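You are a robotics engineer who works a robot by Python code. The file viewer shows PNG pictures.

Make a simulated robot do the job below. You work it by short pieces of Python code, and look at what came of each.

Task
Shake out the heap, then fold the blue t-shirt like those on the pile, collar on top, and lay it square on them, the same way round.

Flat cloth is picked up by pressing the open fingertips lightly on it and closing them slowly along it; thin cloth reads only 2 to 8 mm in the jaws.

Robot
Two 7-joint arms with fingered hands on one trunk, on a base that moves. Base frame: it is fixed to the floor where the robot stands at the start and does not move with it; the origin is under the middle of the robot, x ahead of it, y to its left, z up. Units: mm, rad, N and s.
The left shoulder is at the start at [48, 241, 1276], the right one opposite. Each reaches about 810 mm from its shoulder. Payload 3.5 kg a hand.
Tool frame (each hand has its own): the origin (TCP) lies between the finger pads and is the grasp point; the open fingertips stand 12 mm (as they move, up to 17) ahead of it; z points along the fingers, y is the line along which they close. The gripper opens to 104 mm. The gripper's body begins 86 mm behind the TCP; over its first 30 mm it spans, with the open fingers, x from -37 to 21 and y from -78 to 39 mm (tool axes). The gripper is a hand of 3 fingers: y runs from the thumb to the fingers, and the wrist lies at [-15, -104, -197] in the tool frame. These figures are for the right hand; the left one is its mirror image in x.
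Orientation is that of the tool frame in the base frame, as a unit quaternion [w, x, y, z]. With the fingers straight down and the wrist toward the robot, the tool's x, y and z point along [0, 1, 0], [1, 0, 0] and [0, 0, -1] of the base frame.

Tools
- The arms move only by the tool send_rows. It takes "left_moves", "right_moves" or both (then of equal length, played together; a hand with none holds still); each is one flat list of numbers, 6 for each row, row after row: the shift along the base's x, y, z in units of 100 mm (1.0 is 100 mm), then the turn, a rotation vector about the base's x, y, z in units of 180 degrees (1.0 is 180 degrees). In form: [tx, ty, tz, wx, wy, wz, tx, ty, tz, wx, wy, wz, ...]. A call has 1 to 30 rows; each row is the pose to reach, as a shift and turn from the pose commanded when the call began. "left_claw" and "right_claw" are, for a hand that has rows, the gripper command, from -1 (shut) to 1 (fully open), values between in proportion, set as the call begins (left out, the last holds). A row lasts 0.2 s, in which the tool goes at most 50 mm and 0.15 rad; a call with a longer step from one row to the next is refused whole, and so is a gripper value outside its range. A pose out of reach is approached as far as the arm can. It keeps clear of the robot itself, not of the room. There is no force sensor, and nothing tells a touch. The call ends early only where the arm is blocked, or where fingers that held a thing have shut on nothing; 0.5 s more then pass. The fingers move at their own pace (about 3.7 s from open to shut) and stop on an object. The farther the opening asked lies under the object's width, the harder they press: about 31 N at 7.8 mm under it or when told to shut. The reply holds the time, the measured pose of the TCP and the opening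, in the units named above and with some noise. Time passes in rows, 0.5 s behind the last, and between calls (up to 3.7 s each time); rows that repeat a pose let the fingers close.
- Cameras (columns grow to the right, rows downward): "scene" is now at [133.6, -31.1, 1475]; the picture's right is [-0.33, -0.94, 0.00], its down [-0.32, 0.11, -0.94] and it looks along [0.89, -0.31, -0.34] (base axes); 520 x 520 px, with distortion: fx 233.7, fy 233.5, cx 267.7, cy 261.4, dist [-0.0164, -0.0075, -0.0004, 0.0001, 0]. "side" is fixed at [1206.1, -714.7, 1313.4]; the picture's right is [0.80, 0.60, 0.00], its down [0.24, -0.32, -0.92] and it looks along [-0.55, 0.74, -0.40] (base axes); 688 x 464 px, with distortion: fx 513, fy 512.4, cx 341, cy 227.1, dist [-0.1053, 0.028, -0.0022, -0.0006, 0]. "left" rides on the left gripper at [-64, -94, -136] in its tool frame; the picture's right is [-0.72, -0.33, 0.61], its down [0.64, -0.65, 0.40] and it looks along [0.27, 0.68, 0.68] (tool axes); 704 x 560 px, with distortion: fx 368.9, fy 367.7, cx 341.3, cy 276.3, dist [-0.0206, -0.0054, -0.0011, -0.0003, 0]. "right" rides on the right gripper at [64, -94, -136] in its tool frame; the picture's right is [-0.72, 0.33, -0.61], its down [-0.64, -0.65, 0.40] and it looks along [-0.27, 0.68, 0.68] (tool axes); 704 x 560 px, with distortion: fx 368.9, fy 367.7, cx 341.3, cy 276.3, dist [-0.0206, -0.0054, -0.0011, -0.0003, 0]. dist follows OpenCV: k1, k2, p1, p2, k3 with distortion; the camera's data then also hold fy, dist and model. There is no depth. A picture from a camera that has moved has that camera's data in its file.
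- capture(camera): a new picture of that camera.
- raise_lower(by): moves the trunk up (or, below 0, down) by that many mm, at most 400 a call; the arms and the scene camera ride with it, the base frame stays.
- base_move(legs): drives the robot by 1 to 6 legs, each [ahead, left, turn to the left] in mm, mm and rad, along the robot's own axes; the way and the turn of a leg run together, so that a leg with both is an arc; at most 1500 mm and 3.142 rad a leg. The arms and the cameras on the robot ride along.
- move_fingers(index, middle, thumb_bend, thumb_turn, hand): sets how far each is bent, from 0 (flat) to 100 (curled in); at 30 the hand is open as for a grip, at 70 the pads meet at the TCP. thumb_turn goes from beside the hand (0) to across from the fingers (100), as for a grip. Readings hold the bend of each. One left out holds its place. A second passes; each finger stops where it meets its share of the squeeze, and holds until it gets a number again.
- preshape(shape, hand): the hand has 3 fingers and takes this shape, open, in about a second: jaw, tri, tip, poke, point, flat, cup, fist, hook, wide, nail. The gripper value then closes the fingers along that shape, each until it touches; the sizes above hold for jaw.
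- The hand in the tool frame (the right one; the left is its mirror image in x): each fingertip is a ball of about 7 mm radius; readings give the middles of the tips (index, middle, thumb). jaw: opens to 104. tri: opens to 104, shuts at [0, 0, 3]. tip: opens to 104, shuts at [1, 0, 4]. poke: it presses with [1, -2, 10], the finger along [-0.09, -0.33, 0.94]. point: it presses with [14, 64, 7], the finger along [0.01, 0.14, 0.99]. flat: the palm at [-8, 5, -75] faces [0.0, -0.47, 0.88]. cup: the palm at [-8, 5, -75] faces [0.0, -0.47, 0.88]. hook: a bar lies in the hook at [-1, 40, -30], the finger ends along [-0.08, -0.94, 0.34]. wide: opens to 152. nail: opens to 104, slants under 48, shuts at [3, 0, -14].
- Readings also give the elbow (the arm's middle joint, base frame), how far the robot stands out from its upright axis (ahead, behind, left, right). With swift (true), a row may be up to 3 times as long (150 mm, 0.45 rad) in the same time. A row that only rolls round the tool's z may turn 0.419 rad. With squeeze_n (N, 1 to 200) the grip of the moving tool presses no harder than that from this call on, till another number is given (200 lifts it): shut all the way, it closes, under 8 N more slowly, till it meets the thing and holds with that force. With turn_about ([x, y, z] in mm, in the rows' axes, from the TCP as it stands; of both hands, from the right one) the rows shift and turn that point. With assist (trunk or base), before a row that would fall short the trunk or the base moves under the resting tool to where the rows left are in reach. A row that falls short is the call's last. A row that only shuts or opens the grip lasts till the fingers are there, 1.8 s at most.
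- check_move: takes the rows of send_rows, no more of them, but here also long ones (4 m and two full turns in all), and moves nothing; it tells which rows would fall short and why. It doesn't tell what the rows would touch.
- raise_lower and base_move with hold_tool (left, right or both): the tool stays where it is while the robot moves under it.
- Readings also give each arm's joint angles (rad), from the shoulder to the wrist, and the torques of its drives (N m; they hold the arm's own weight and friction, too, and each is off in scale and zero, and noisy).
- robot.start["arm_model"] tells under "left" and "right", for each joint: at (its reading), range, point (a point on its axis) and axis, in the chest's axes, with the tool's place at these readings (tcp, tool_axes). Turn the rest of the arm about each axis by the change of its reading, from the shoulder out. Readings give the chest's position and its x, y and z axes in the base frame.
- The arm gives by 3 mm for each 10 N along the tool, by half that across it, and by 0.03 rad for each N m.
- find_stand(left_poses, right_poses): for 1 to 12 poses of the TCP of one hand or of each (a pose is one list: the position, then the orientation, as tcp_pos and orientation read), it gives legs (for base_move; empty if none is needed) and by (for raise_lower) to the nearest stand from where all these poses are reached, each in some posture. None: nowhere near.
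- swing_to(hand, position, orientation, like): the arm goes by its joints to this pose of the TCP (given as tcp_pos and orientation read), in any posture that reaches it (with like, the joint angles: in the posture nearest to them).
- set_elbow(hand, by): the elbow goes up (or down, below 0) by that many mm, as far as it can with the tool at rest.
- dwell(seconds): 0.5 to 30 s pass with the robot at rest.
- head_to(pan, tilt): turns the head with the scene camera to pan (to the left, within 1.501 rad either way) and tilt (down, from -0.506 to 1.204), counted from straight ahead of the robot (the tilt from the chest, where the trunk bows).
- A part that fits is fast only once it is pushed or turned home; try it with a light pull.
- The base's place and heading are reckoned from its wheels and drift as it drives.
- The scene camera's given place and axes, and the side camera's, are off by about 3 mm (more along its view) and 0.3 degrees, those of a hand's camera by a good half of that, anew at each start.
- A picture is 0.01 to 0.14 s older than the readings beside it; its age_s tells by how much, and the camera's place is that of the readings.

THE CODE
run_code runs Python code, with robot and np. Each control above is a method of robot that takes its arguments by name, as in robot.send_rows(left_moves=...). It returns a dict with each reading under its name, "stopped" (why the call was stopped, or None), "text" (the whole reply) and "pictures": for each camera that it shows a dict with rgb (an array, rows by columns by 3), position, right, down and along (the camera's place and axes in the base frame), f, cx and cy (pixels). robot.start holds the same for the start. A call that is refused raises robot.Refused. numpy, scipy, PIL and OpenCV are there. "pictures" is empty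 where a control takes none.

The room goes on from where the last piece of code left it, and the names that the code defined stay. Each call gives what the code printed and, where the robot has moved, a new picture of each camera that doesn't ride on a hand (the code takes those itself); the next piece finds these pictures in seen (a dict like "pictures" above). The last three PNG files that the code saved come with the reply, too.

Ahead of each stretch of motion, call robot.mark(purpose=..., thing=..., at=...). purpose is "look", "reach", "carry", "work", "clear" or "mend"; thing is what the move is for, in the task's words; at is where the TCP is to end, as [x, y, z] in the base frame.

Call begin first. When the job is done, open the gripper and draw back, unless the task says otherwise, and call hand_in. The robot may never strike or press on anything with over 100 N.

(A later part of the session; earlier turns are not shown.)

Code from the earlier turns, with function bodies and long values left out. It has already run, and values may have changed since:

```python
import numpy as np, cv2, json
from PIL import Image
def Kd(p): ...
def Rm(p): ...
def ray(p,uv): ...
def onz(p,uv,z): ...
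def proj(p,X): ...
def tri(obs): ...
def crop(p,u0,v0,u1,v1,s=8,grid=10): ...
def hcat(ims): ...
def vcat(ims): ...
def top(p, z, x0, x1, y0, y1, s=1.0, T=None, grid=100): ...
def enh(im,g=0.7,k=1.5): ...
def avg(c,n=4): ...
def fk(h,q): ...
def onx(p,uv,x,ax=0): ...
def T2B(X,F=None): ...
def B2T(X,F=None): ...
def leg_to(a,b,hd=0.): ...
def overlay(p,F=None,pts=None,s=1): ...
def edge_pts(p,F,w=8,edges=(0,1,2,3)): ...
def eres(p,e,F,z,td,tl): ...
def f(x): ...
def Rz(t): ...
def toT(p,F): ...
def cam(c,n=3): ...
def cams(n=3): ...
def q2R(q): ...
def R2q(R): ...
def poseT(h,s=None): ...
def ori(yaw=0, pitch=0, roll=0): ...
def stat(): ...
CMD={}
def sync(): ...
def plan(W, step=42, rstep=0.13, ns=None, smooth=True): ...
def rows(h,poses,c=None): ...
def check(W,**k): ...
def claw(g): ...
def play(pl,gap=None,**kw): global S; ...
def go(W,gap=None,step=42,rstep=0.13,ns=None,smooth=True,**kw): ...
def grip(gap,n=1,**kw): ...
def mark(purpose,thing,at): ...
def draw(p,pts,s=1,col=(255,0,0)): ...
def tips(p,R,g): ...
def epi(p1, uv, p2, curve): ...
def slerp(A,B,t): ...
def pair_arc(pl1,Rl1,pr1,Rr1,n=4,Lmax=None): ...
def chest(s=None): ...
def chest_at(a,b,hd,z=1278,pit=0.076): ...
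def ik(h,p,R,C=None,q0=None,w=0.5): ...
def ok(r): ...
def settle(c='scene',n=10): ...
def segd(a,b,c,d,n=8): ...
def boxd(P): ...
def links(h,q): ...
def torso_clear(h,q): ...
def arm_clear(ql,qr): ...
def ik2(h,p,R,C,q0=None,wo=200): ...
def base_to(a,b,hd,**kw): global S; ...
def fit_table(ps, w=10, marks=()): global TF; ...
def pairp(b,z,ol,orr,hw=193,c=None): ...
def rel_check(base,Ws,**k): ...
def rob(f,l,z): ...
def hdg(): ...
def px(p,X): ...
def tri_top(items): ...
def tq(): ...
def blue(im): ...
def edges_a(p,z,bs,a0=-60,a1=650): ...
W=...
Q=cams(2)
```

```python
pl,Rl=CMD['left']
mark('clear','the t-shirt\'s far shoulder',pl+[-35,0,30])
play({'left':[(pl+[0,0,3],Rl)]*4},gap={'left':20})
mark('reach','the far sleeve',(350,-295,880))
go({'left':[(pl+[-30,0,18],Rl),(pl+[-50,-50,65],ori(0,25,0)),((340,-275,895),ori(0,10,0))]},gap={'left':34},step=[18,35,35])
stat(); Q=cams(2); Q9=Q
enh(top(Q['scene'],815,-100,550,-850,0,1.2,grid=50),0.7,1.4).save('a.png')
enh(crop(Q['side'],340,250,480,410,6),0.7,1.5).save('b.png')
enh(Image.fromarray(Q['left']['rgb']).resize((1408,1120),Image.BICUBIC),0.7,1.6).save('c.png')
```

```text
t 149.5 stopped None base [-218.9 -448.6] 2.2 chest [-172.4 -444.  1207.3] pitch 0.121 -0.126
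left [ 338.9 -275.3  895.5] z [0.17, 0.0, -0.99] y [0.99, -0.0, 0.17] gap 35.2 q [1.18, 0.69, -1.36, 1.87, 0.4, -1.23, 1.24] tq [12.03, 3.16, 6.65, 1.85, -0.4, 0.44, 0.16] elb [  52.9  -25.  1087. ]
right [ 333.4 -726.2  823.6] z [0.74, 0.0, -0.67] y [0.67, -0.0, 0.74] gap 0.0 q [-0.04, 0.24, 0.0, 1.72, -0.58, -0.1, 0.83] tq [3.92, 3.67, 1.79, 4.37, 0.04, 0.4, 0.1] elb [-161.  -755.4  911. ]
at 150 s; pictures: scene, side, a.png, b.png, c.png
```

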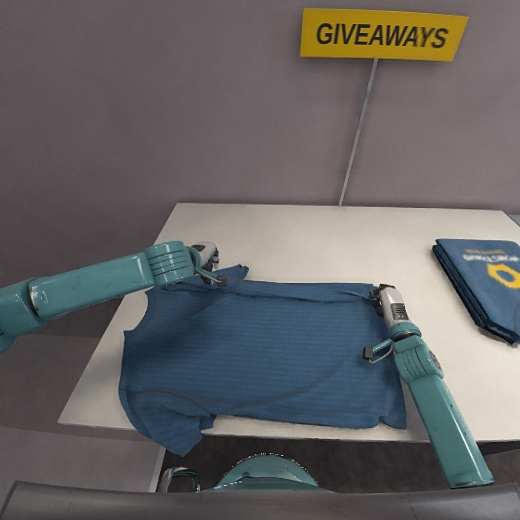

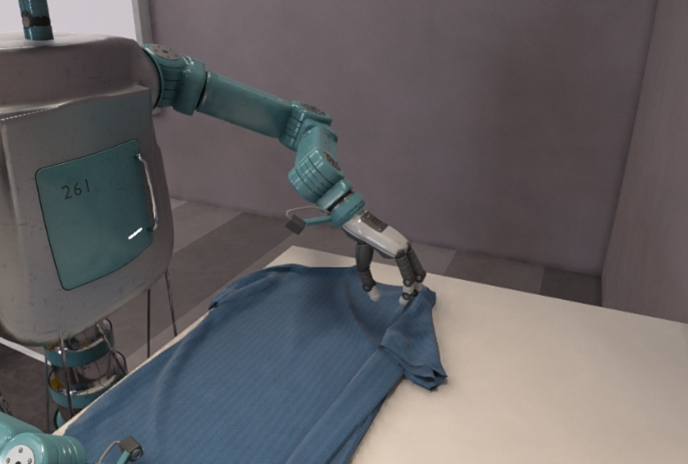

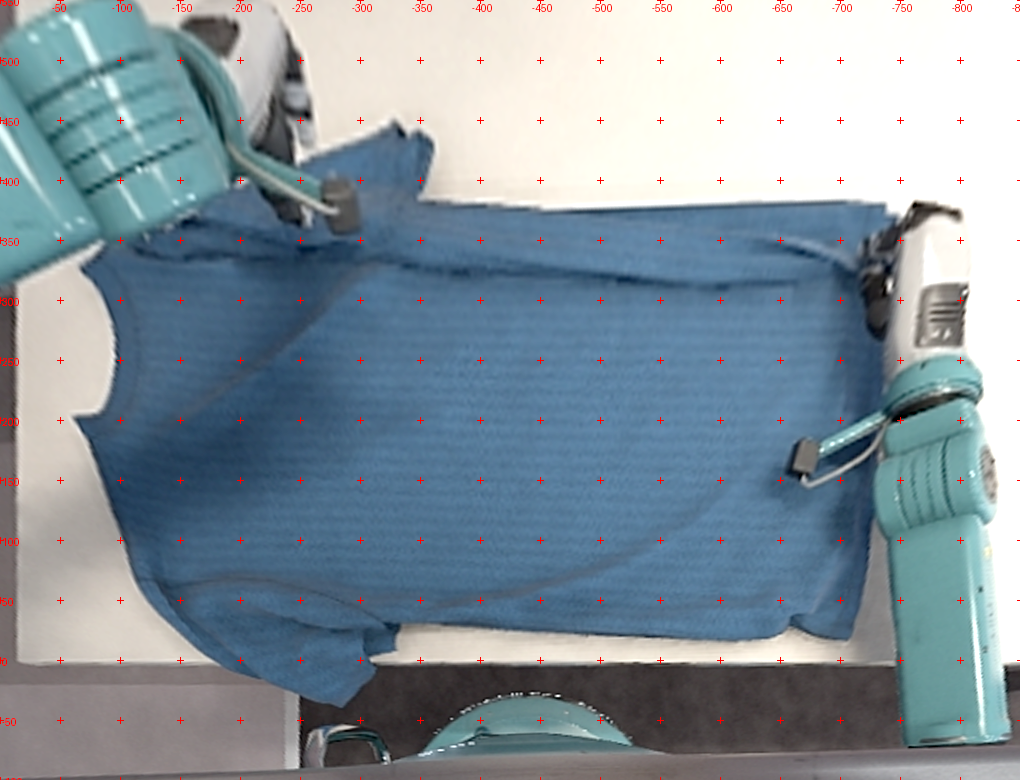

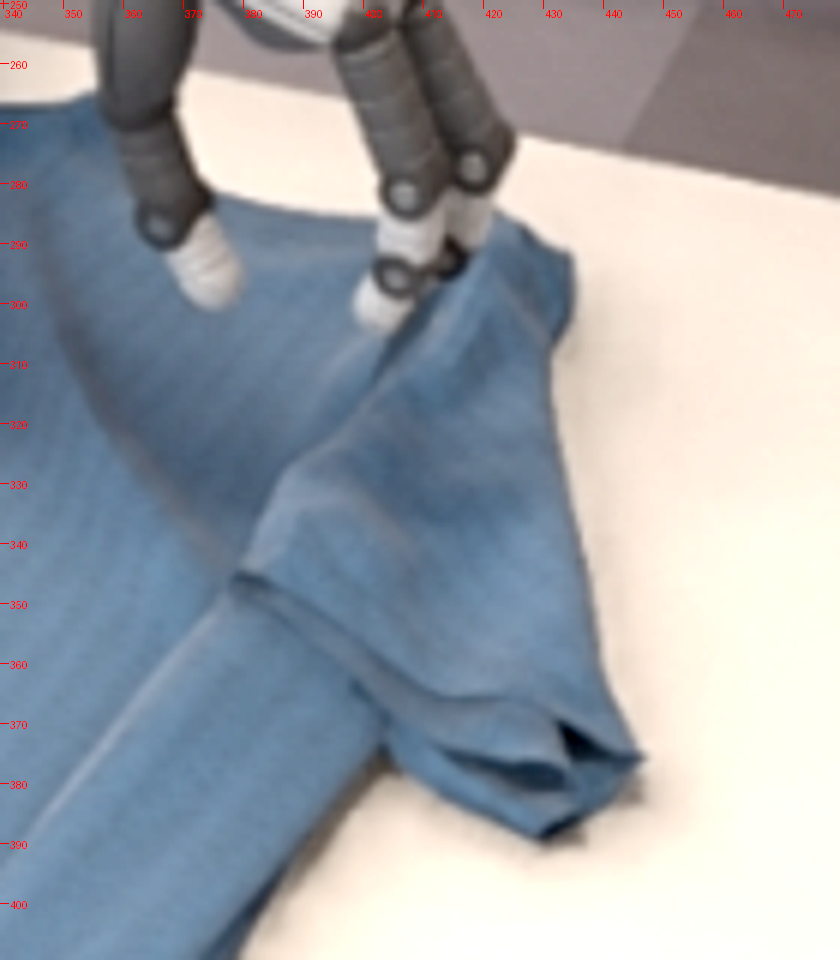

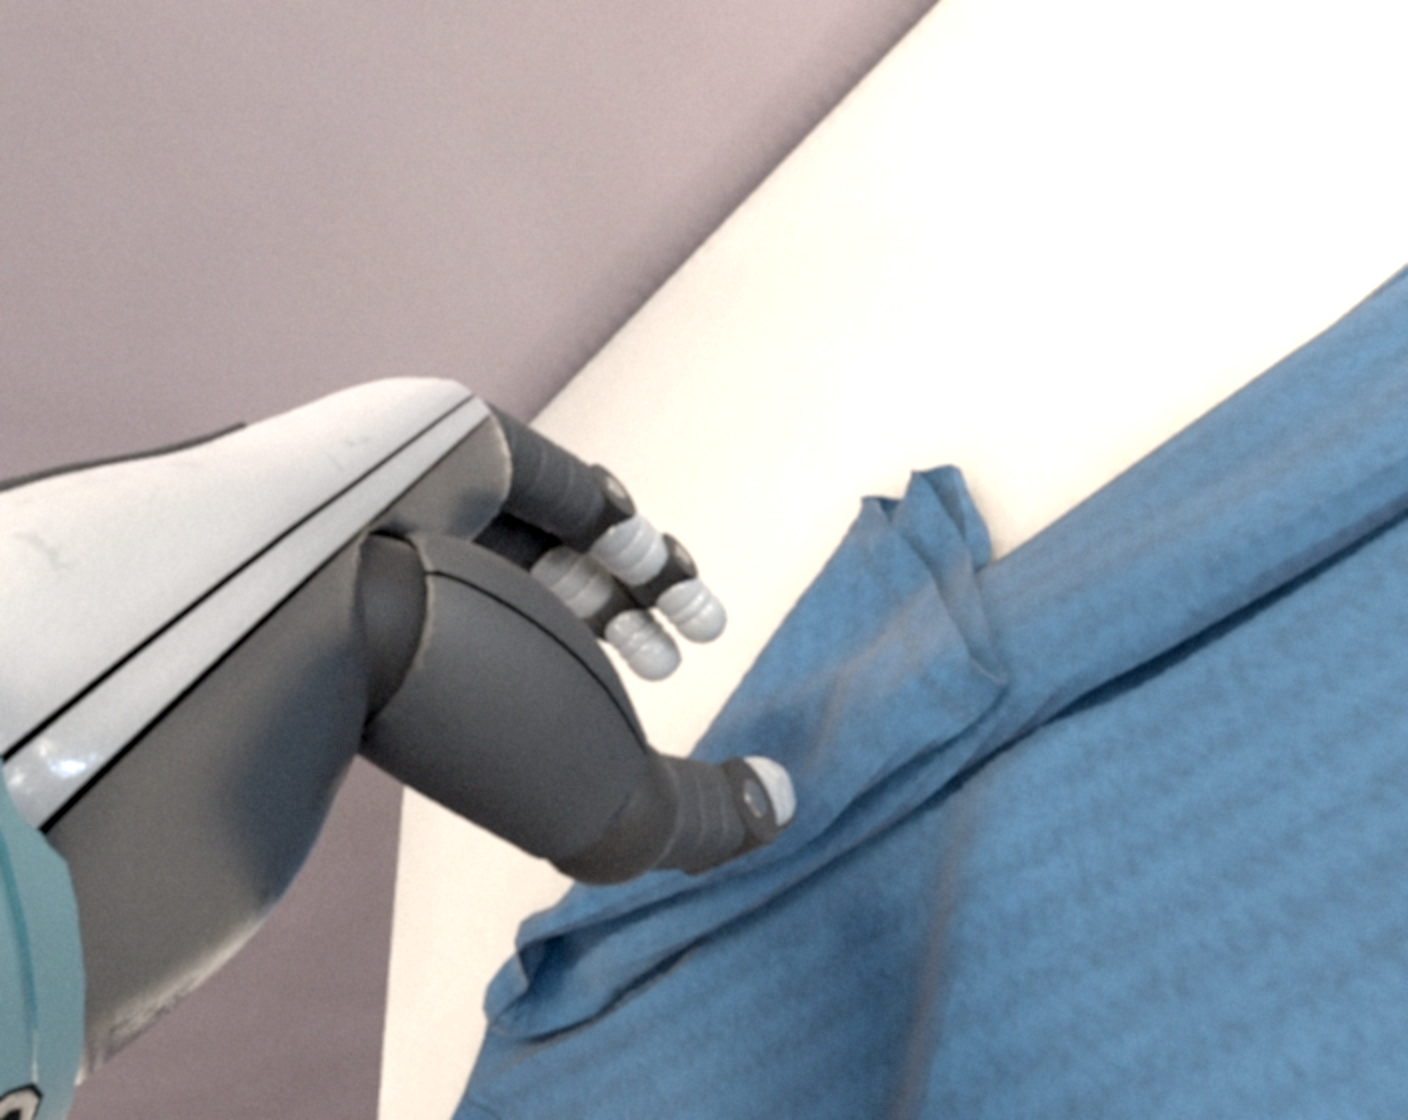

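```python
print('T',tri([(Q['side'],(378,345.5)),(Q['left'],(503,342))]))
print('tip',tri([(Q['side'],(447,376)),(Q['left'],(431.5,249))]))
print('tip2',tri([(Q['side'],(430,389.5)),(Q['left'],(478,234))]))
cs=[(378,345),(390,351),(400,358),(411,366),(427,365)]
for uv in[(503,342),(487,330),(478,315),(466,290)]: print(uv,epi(Q['left'],uv,Q['side'],cs))
cs=[(378,345),(383,334),(388,326),(400,316),(412,303),(420,289)]
for uv in[(490,360),(460,378),(430,400),(400,420)]: print(uv,epi(Q['left'],uv,Q['side'],cs))
cs=[(345,385),(360,367),(377,349)]
for uv in[(530,356),(560,340)]: print('flap',uv,epi(Q['left'],uv,Q['side'],cs))
```

```text
T (array([ 341. , -324.9,  829.1]), [2.4532588709204375, 2.453258870920469])
tip (array([ 455.2, -326.7,  810.4]), [0.4528194250282132, 0.4528194250282744])
tip2 (array([ 439. , -360.5,  805.7]), [0.5166591826798769, 0.5166591826799427])
(503, 342) (array([ 340.8, -324.8,  829.8]), 2.659306324014015, array([378., 345.]))
(487, 330) (array([ 350.4, -323.7,  829.3]), 0.033379081740916125, array([382.6, 347.3]))
(478, 315) (array([ 365.1, -324.5,  825.6]), 0.0005072601868623506, array([391.3, 351.9]))
(466, 290) (array([ 398.7, -327.3,  811.2]), 0.020344472334854192, array([411., 366.]))
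(490, 360) (array([ 338.7, -314. ,  823.2]), 0.6647681466396934, array([378., 345.]))
(460, 378) (array([ 338. , -295.4,  826. ]), 0.0058376594071257734, array([381.5, 337.4]))
(430, 400) (array([ 337.1, -273.9,  826.7]), 0.02445003860413939, array([385.6, 329.9]))
(400, 420) (array([ 338.5, -250.8,  825.5]), 0.07064674606902313, array([391.1, 323.4]))
flap (530, 356) (array([ 333. , -331.9,  812. ]), 0.09938340772792353, array([370. , 356.4]))
flap (560, 340) (array([ 330.7, -349.2,  812.1]), 0.05359403156451421, array([364.4, 362.4]))
at 150 s; pictures: none, as the robot has not moved
```

```python
Rp=ori(0,-8,0); G=np.array([366,-308,825.])
mark('reach','the far sleeve',G)
go({'left':[(G+[-4,4,32],Rp),(G,Rp)]},step=[30,14]); tq()
grip({'left':0}); tq()
mark('work','fold the far sleeve in',(200,-265,822))
go({'left':[(G+[-6,0,18],Rp),(G+[-35,3,45],ori(0,0,0))]},step=14)
Q=cams(1)
enh(crop(Q['side'],320,250,480,410,5),0.7,1.5).save('b.png')
enh(Image.fromarray(Q['left']['rgb']),0.7,1.6).save('c.png')
```

```text
z [np.float64(825.3), np.float64(823.5)] gap [35.2, 0.0] tq [13.89, 2.12, 5.71, 1.64, -0.1, 0.39, 0.14] [3.87, 3.19, 1.9, 4.64, 0.04, 0.32, 0.07]
  z [np.float64(825.4), np.float64(823.5)] gap [0.0, 0.0] tq [14.13, 2.07, 5.66, 1.32, -0.05, 0.21, 0.06] [3.96, 3.26, 1.62, 4.49, 0.05, 0.27, 0.05]
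at 155 s; pictures: scene, side, b.png, c.png
```

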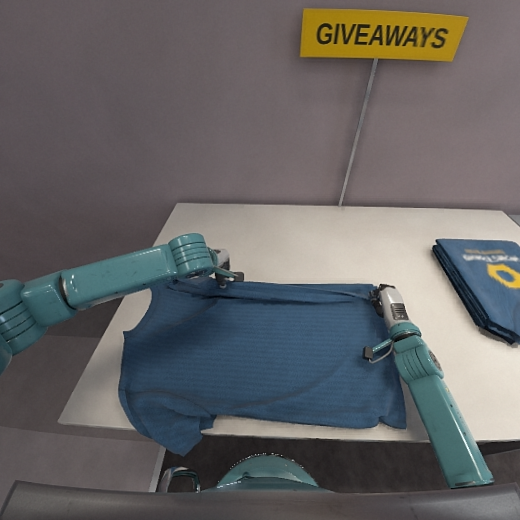

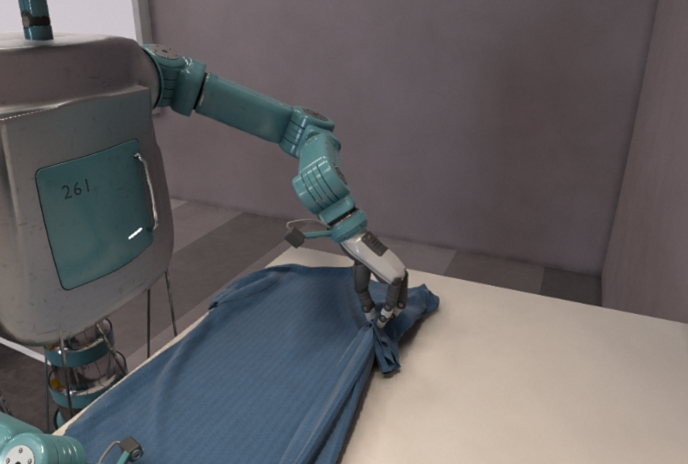

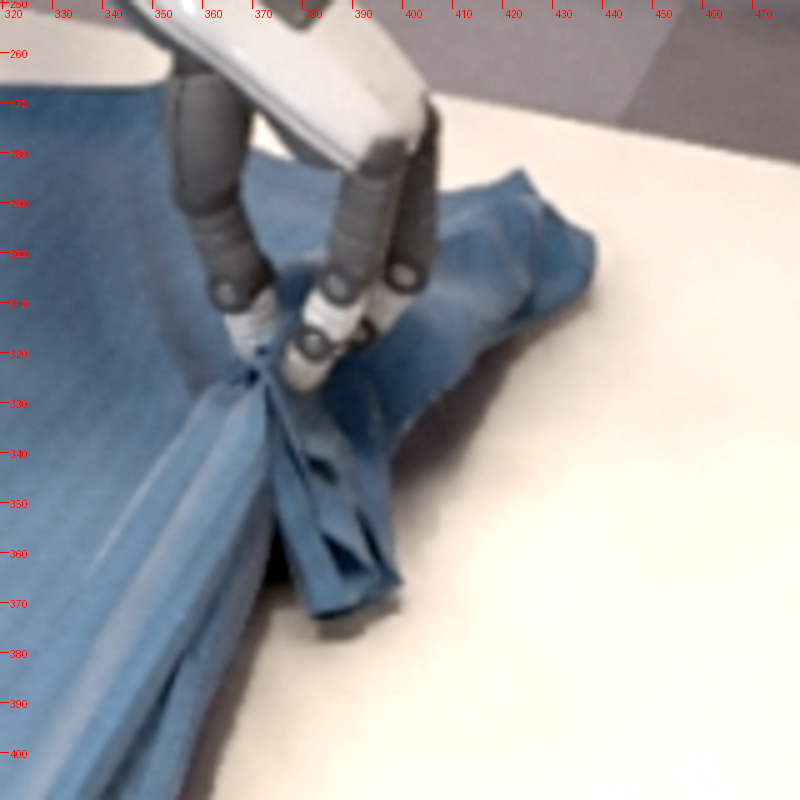

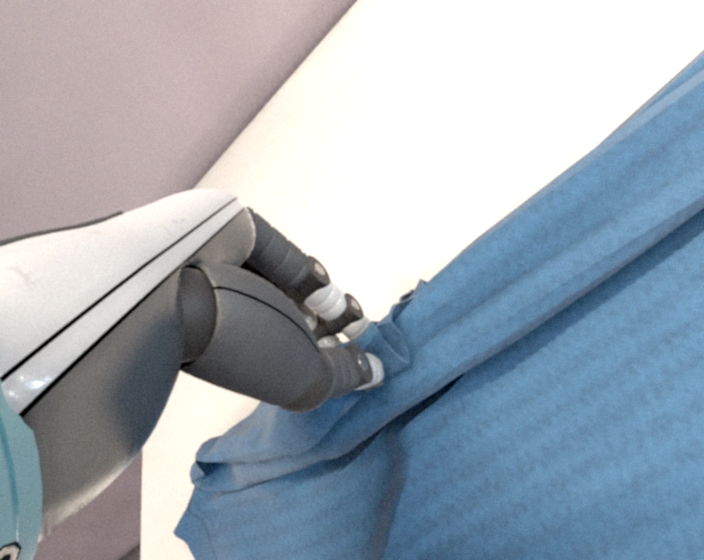

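```python
go({'left':[((312,-305,856),ori(0,8,0)),((302,-305,826),ori(0,15,0))]},step=14)
Q=cams(2)
print(edges_a(Q['side'],808,[-100,-130,-200,-250,-300,-380,-450,-500]),edges_a(Q['scene'],812,[-550,-620,-690]))
enh(top(Q['scene'],815,-100,550,-850,0,1.2,grid=50),0.7,1.4).save('a.png')
enh(crop(Q['side'],300,250,460,420,5),0.7,1.5).save('b.png')
enh(Image.fromarray(Q['left']['rgb']),0.7,1.6).save('c.png')
```

```text
[(-100, np.float64(74.0), np.float64(362.5)), (-130, np.float64(64.5), np.float64(383.0)), (-200, np.float64(-1.0), np.float64(356.5)), (-250, np.float64(-0.5), np.float64(342.0)), (-300, np.float64(3.5), np.float64(356.5)), (-380, np.float64(30.0), np.float64(346.5)), (-450, np.float64(27.5), np.float64(352.0)), (-500, np.float64(23.5), np.float64(354.0))] [(-550, np.float64(20.5), np.float64(363.5)), (-620, np.float64(18.0), np.float64(370.5)), (-690, np.float64(20.5), np.float64(380.0))]
at 157 s; pictures: scene, side, a.png, b.png, c.png
```

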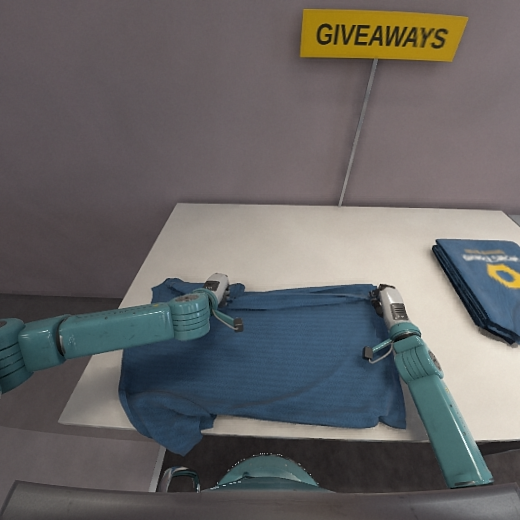

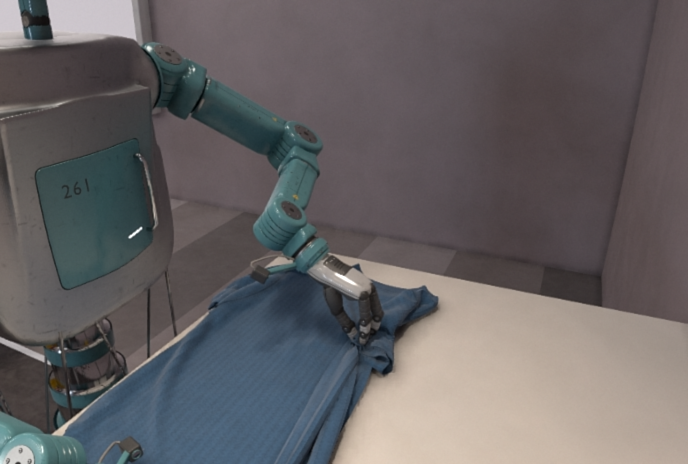

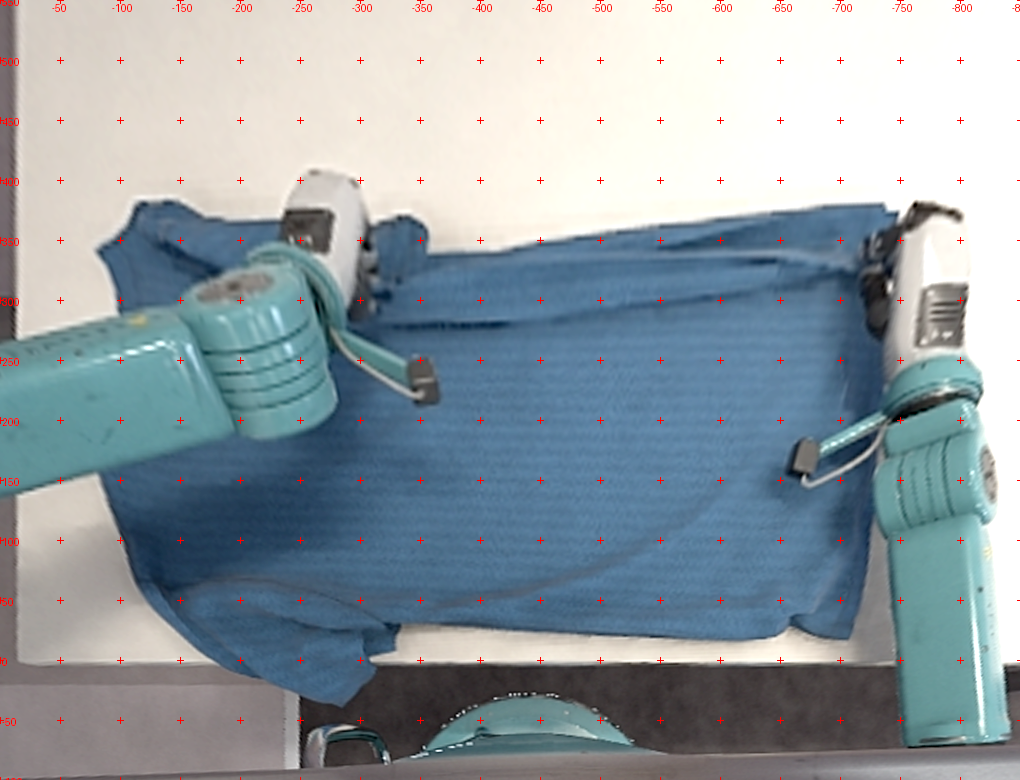

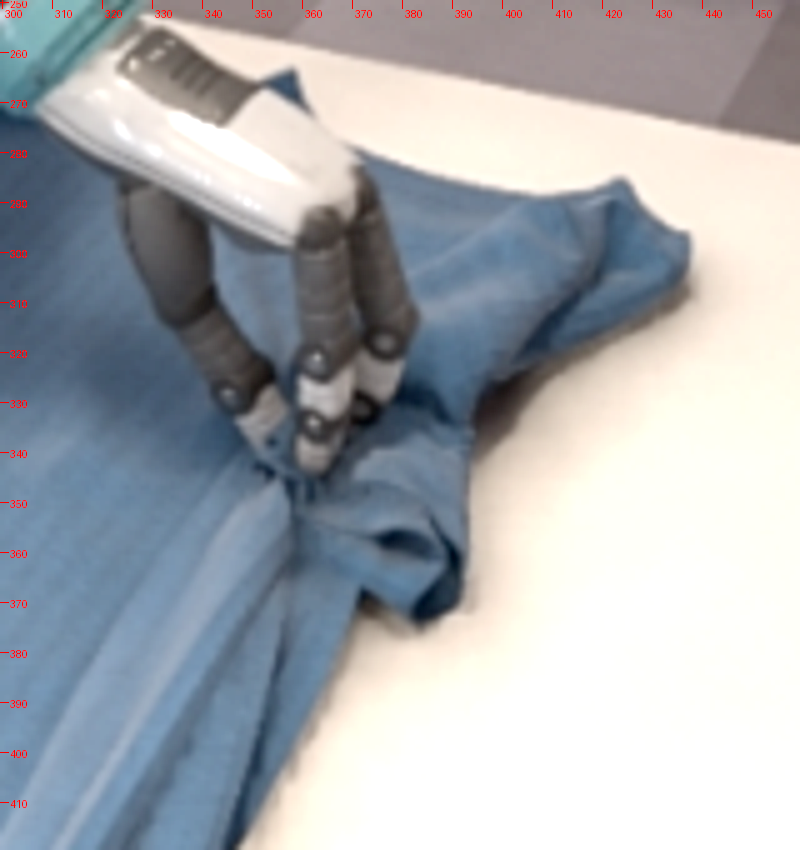

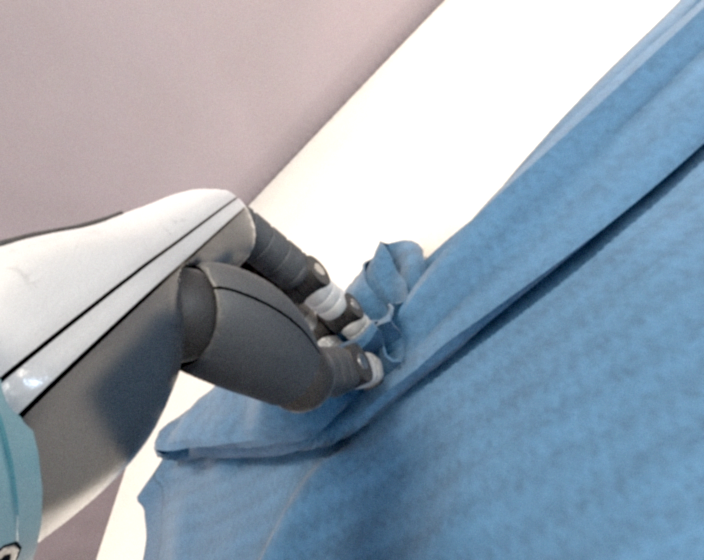

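```python
W={'left':[((335,-305,862),ori(0,10,0)),((385,-303,862),ori(0,0,0)),((438,-302,826),ori(0,-10,0))],
   'right':[((358,-725,858),ori(0,35,0)),((408,-722,862),ori(0,15,0)),((464,-718,824),ori(0,-3,0))]}
if ok(check(W,step=18)):
    mark('mend','lay the far side back out',(438,-302,826))
    go(W,step=18); Q=cams(2)
    print(edges_a(Q['side'],808,[-100,-130,-200,-250,-300,-380,-450,-500]),edges_a(Q['scene'],806,[-550,-620,-690]))
    enh(top(Q['scene'],812,-100,600,-850,0,1.2,grid=50),0.7,1.4).save('a.png')
    enh(crop(Q['side'],380,250,540,420,5),0.7,1.5).save('b.png')
    hcat([enh(Image.fromarray(Q[c]['rgb']),0.7,1.6) for c in('left','right')]).save('c.png')
```

```text
10 rows: every row is in reach
left fingertips at the last pose, as now bent (base frame): [[933.0, -105.0, 820.0], [928.0, -87.0, 820.0], [916.0, -101.0, 825.0]]
right fingertips at the last pose, as now bent (base frame): [[1047.0, -492.0, 820.0], [1049.0, -510.0, 820.0], [1036.0, -502.0, 822.0]]
[(-100, np.float64(77.5), np.float64(356.5)), (-130, np.float64(31.0), np.float64(376.5)), (-200, np.float64(-1.0), np.float64(421.0)), (-250, np.float64(-1.5), np.float64(443.5)), (-300, np.float64(3.0), np.float64(467.0)), (-380, np.float64(30.0), np.float64(454.5)), (-450, np.float64(27.5), np.float64(459.5)), (-500, np.float64(23.5), np.float64(462.0))] [(-550, np.float64(21.5), np.float64(463.0)), (-620, np.float64(19.0), np.float64(469.0)), (-690, np.float64(22.0), np.float64(473.0))]
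at 161 s; pictures: scene, side, a.png, b.png, c.png
```

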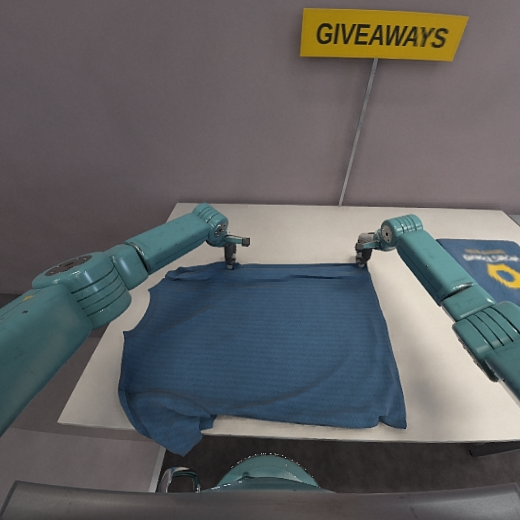

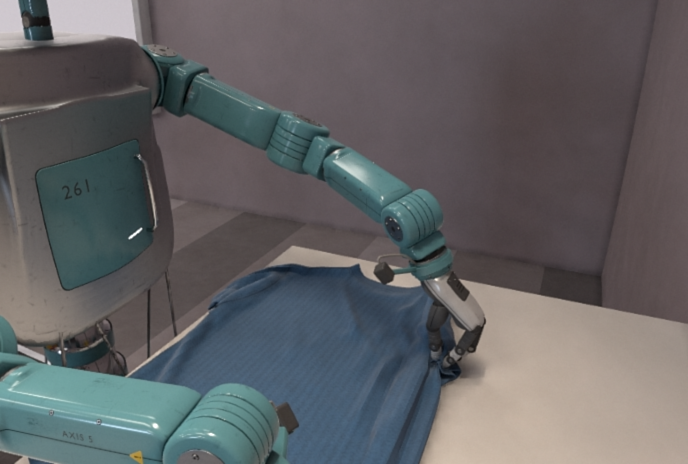

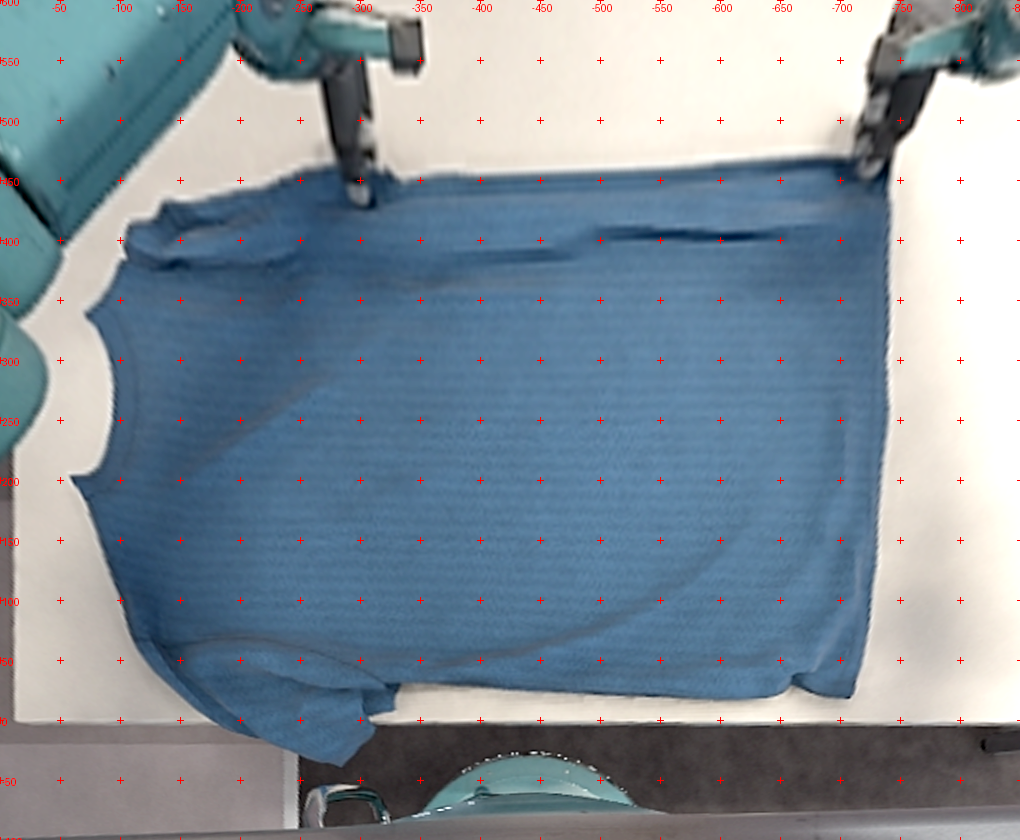

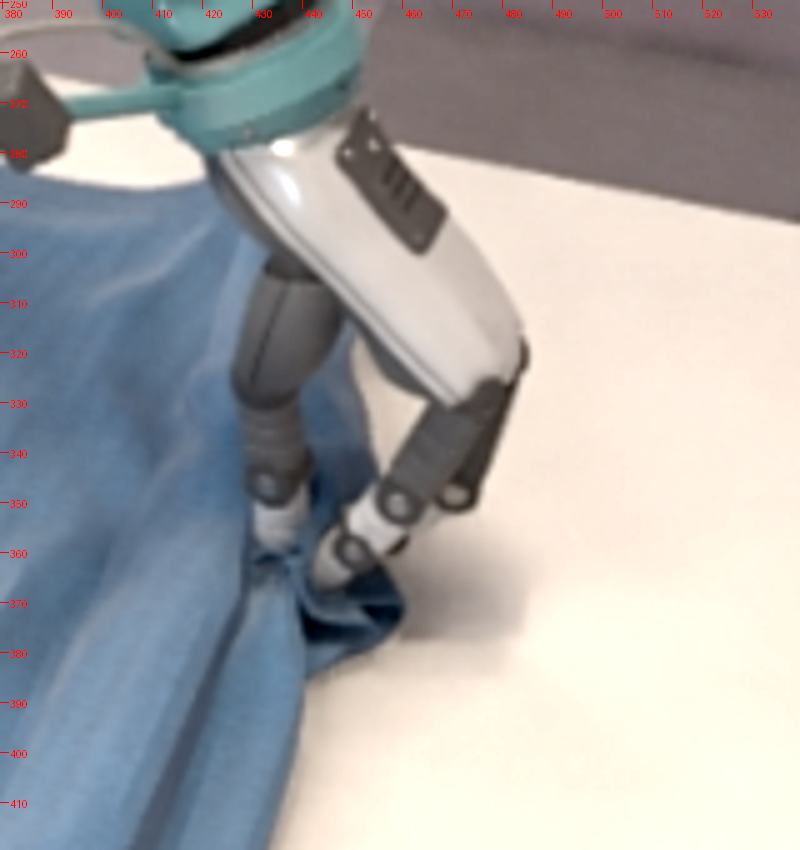

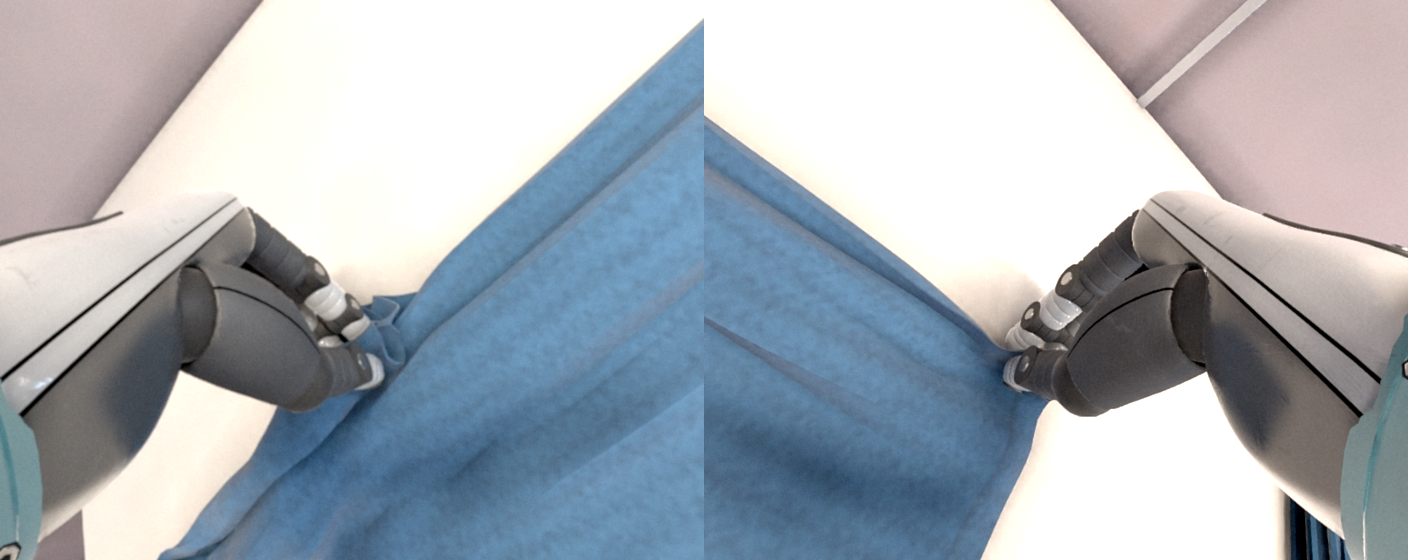

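```python
go({'left':[((464,-300,826),ori(0,-8,0))],'right':[((469,-718,824),ori(0,-3,0))]},step=13)
play({'left':[CMD['left']]*5},gap={'left':30})
go({'left':[((464,-300,856),ori(0,-5,0)),((462,-270,895),ori(0,5,0))]},step=25)
Q=cams(2); stat()
print(edges_a(Q['side'],808,[-100,-130,-200,-250,-300,-380,-450,-500]),edges_a(Q['scene'],806,[-550,-620,-690]))
enh(top(Q['scene'],812,-100,600,-850,0,1.2,grid=50),0.7,1.4).save('a.png')
enh(crop(Q['side'],380,250,540,420,5),0.7,1.5).save('b.png')
enh(Image.fromarray(Q['left']['rgb']).resize((1408,1120),Image.BICUBIC),0.7,1.6).save('c.png')
```

```text
t 168.8 stopped None base [-218.9 -448.6] 2.2 chest [-172.3 -444.6 1207.8] pitch 0.121 -0.126
left [ 461.3 -270.4  894.4] z [0.08, -0.0, -1.0] y [1.0, 0.0, 0.08] gap 30.8 q [1.35, 0.4, -1.37, 1.14, 0.72, -0.96, 0.88] tq [16.11, 1.51, 6.05, 0.94, 0.02, 0.49, 0.05] elb [ 108.7 -101.9 1113. ]
right [ 468.7 -718.1  823.5] z [-0.05, 0.0, -1.0] y [1.0, -0.0, -0.05] gap 0.0 q [1.02, 0.39, -0.63, 0.87, 0.57, -1.0, 0.25] tq [13.82, 2.96, 3.09, 4.24, -0.06, 0.42, 0.11] elb [  97.7 -773.5 1046. ]
[(-100, np.float64(74.5), np.float64(427.0)), (-130, np.float64(31.0), np.float64(450.0)), (-200, np.float64(-1.0), np.float64(456.0)), (-250, np.float64(-1.0), np.float64(472.5)), (-300, np.float64(3.5), np.float64(494.5)), (-380, np.float64(28.0), np.float64(485.0)), (-450, np.float64(26.5), np.float64(487.0)), (-500, np.float64(24.5), np.float64(464.5))] [(-550, np.float64(22.5), np.float64(480.5)), (-620, np.float64(20.0), np.float64(480.0)), (-690, np.float64(23.0), np.float64(478.0))]
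at 170 s; pictures: scene, side, a.png, b.png, c.png
```

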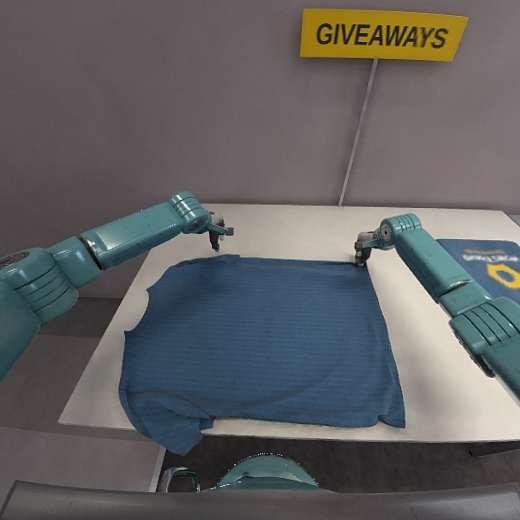

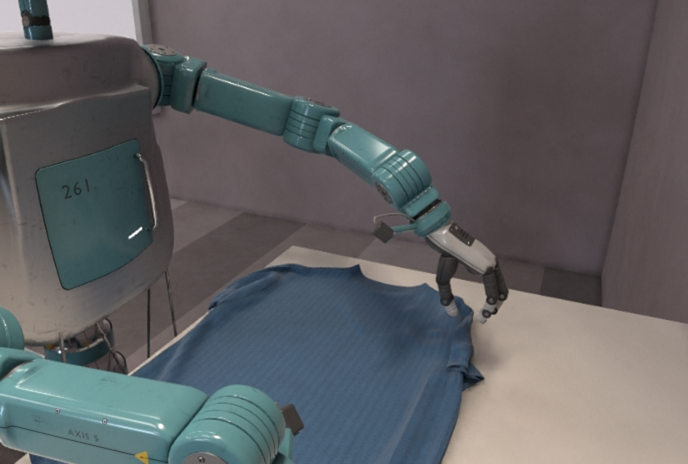

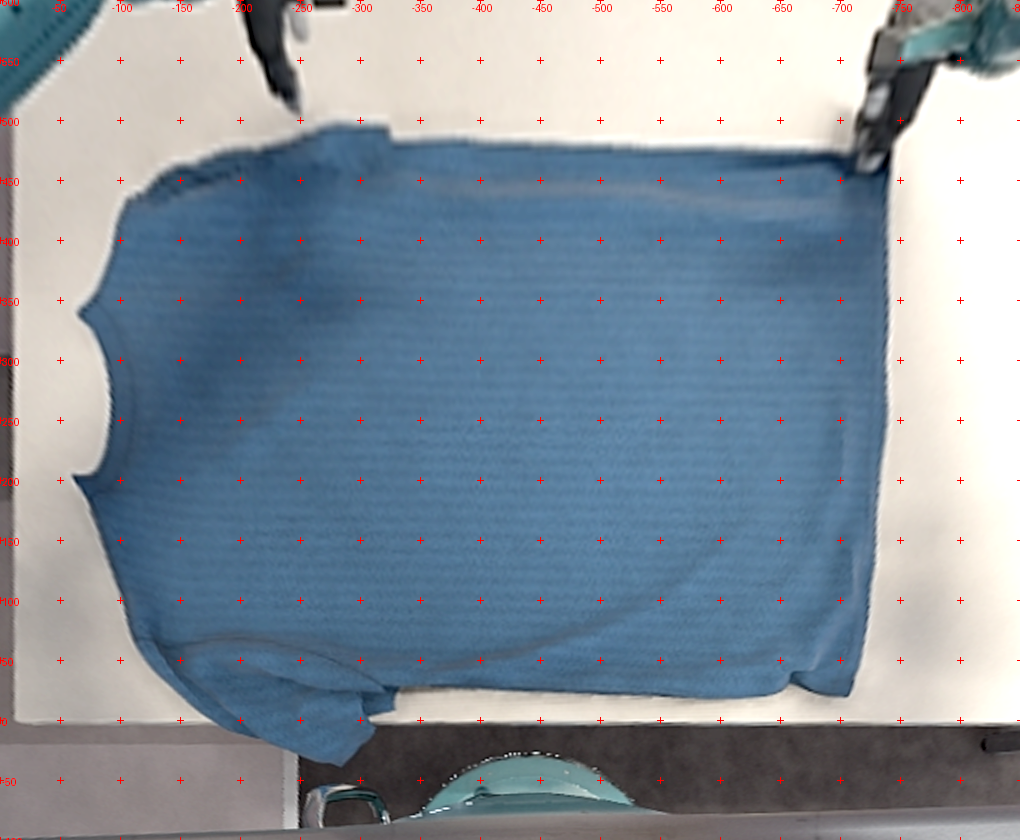

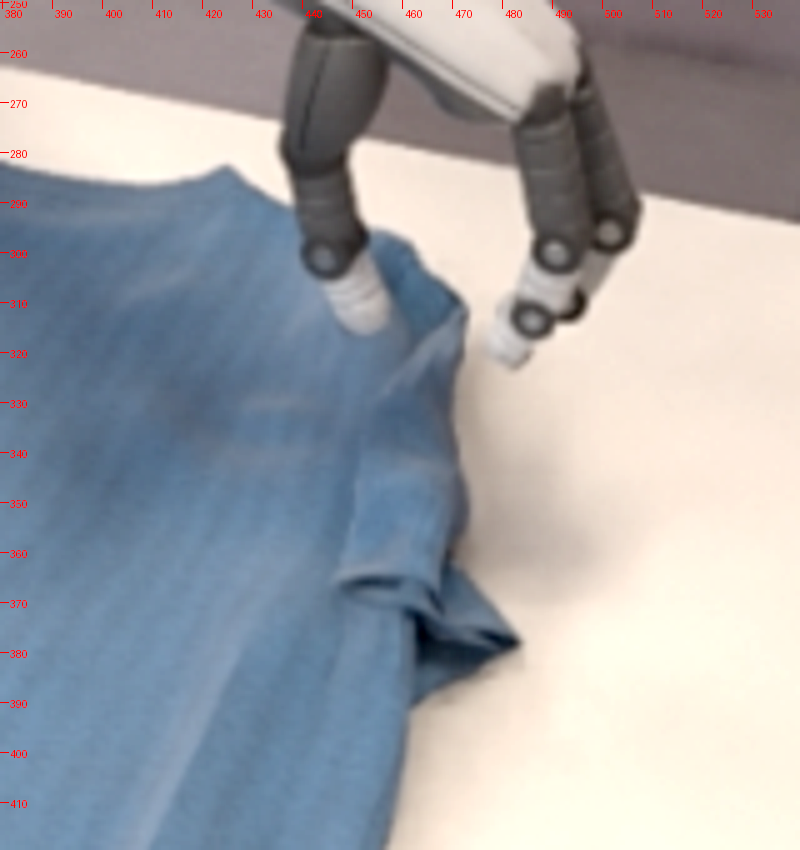

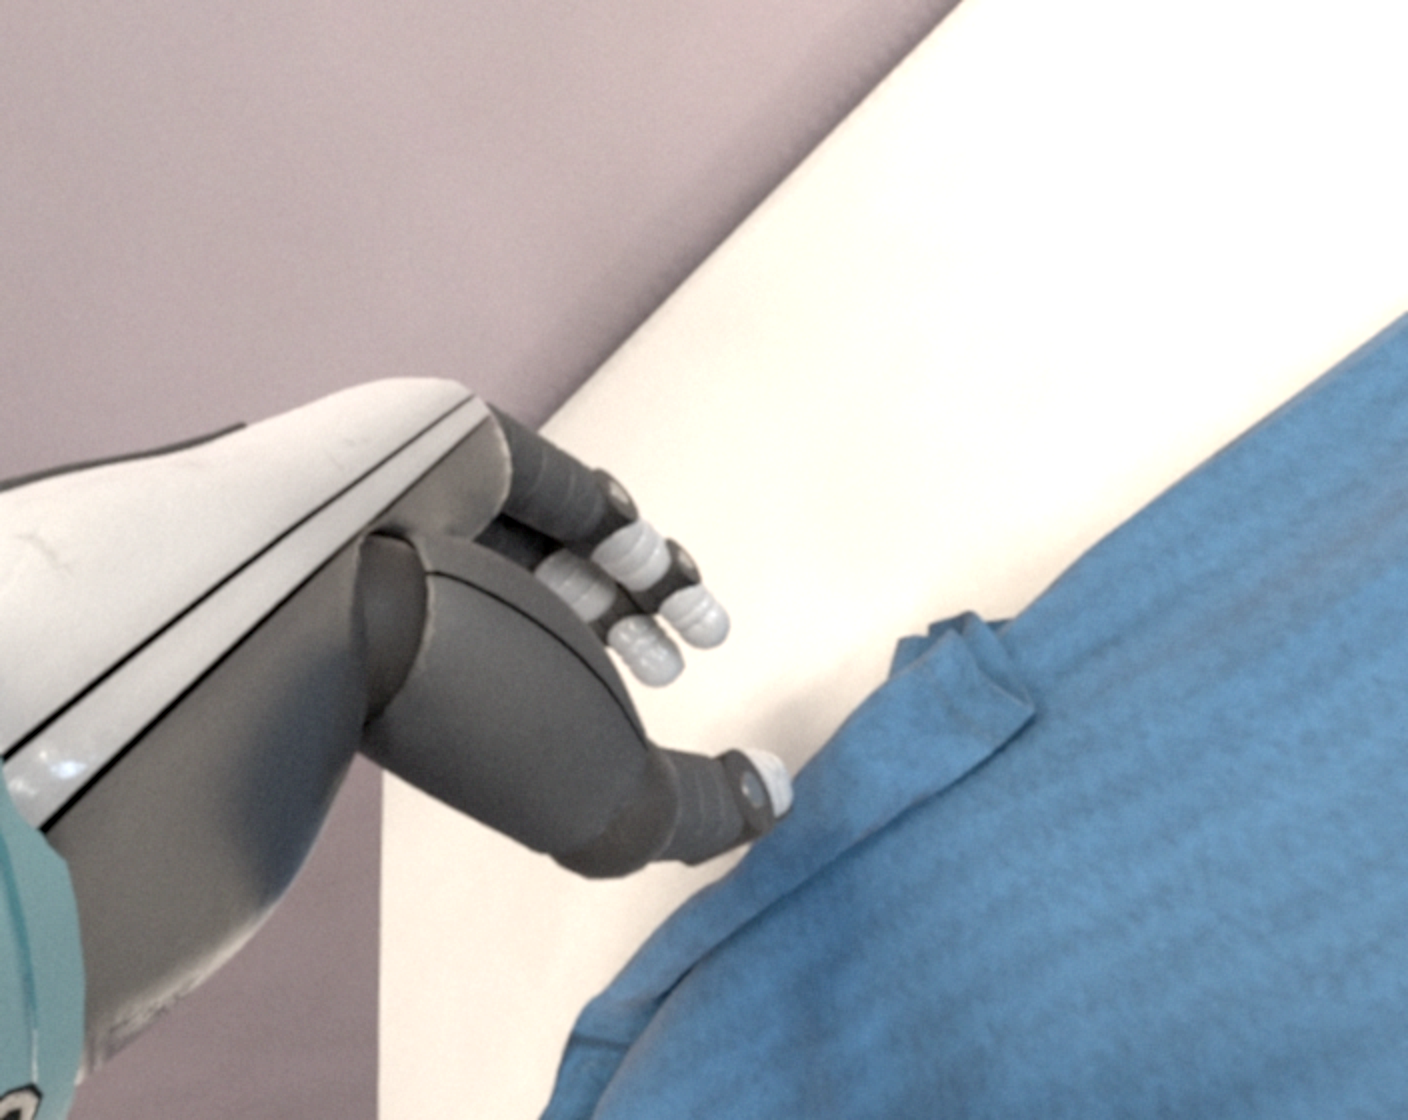

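```python
Q=cams(4); Q10=Q
hcat([enh(crop(Q['side'],435,340,495,400,12),0.7,1.5),enh(crop(Q['left'],430,290,540,380,8),0.7,1.6)]).save('a.png')
print('T',tri([(Q['side'],(446,365.5)),(Q['left'],(517,356))]))
print('tip',tri([(Q['side'],(484,378)),(Q['left'],(451,318.5))]))
print('T sc',tri([(Q['scene'],px(Q['scene'],(463,-323,812))),(Q['left'],(517,356))]))
print('outer',tri([(Q['side'],(467.5,372)),(Q['left'],(487,306))]),tri([(Q['side'],(461,365)),(Q['left'],(478,316))]))
cs=[(462,376),(462,390),(460,405),(457,420)]
for uv in[(507,310),(530,290),(545,275)]: print('body edge',uv,epi(Q['left'],uv,Q['side'],cs))
cs=[(446,365),(449,355),(451,342),(453,330),(463,322)]
for uv in[(495,378),(460,400),(420,430)]: print('top edge',uv,epi(Q['left'],uv,Q['side'],cs))
```

```text
T (array([ 449.3, -321.6,  823.3]), [1.6908019208049443, 1.690801920804993])
tip (array([ 505.8, -301.7,  803.1]), [0.8392428941038945, 0.8392428941038969])
T sc (array([ 445.5, -324.7,  829.4]), [2.0671587863820067, 2.067158786382099])
outer (array([ 482.9, -326.4,  825.5]), [1.341008101741974, 1.3410081017420368]) (array([ 473.6, -320.7,  833. ]), [1.4208155507638895, 1.4208155507638824])
body edge (507, 310) (array([ 479.1, -334.2,  812.8]), 0.01613623411846509, array([462. , 381.7]))
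body edge (530, 290) (array([ 483.2, -352.1,  808.6]), 0.037701762385644357, array([461.7, 392.3]))
body edge (545, 275) (array([ 484.8, -364.1,  809.7]), 0.06505950058438789, array([461. , 397.3]))
top edge (495, 378) (array([ 448.1, -305.1,  815.1]), 0.060690695519574206, array([446.4, 363.7]))
top edge (460, 400) (array([ 446.6, -282.6,  820.6]), 0.07041038266585864, array([449.4, 352.3]))
top edge (420, 430) (array([ 442.7, -255.1,  825.8]), 0.08145041320299905, array([451.4, 339.5]))
at 175 s; pictures: a.png
```

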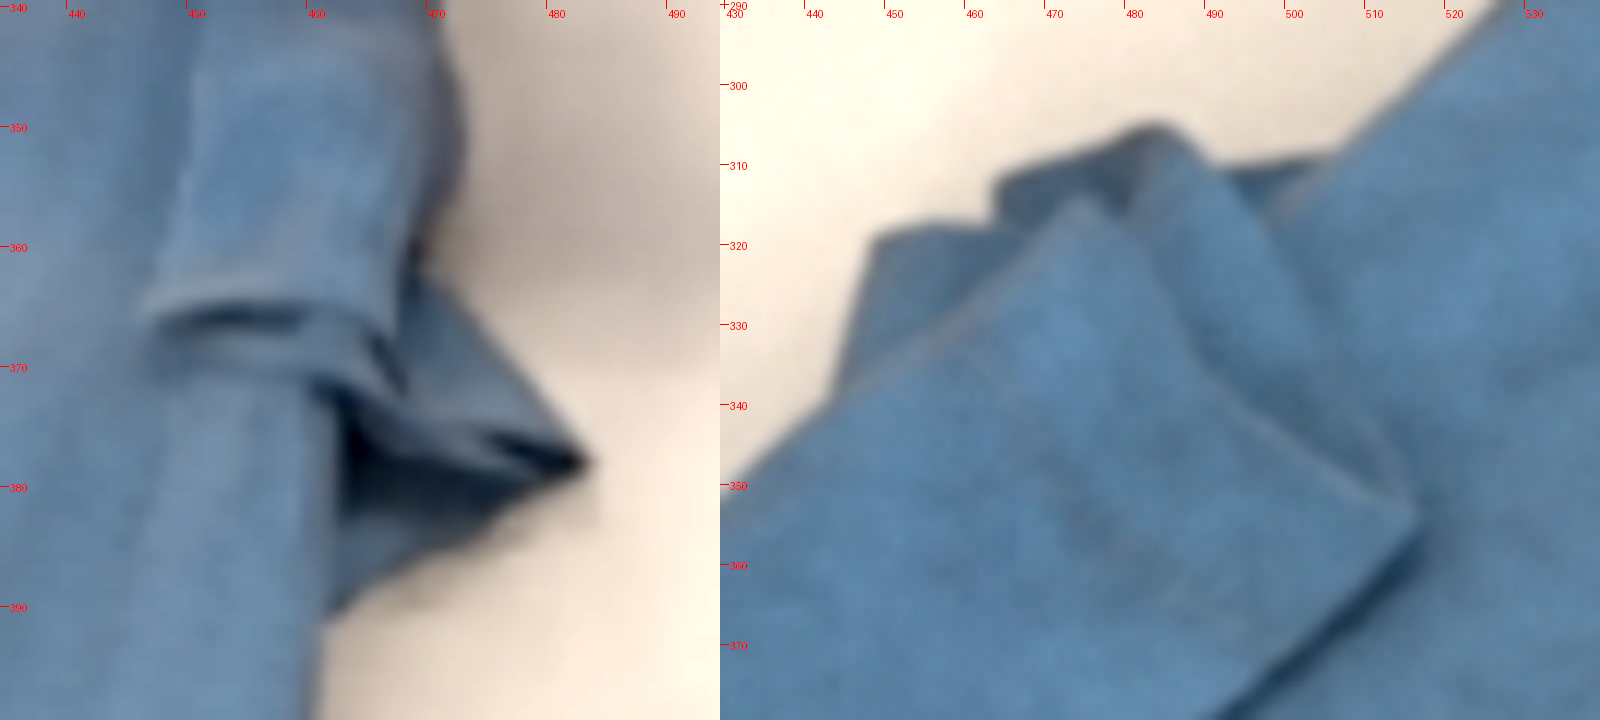

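```python
G=np.array([467,-309,832.]); Rp=ori(0,0,0)
mark('reach','the far sleeve\'s cuff',G)
go({'left':[(G+[0,4,30],Rp),(G,Rp)]},step=[25,14],gap={'left':38}); tq()
grip({'left':0}); tq()
mark('work','draw the far sleeve out',(478,-295,880))
go({'left':[(G+[8,3,20],ori(0,5,0)),(G+[16,14,52],ori(0,10,0))]},step=14)
Q=cams(1)
enh(crop(Q['side'],400,270,540,420,5),0.7,1.5).save('b.png')
enh(Image.fromarray(Q['left']['rgb']),0.7,1.6).save('c.png')
```

```text
z [np.float64(832.1), np.float64(823.7)] gap [37.2, 0.0] tq [16.06, 0.61, 4.49, 1.09, 0.1, 0.62, 0.04] [14.0, 2.53, 3.25, 4.0, -0.01, 0.47, 0.11]
  z [np.float64(832.2), np.float64(823.7)] gap [0.0, 0.0] tq [16.15, 1.06, 4.23, 1.18, 0.04, 0.43, 0.07] [13.94, 2.51, 3.26, 4.05, -0.01, 0.47, 0.07]
at 182 s; pictures: scene, side, b.png, c.png
```

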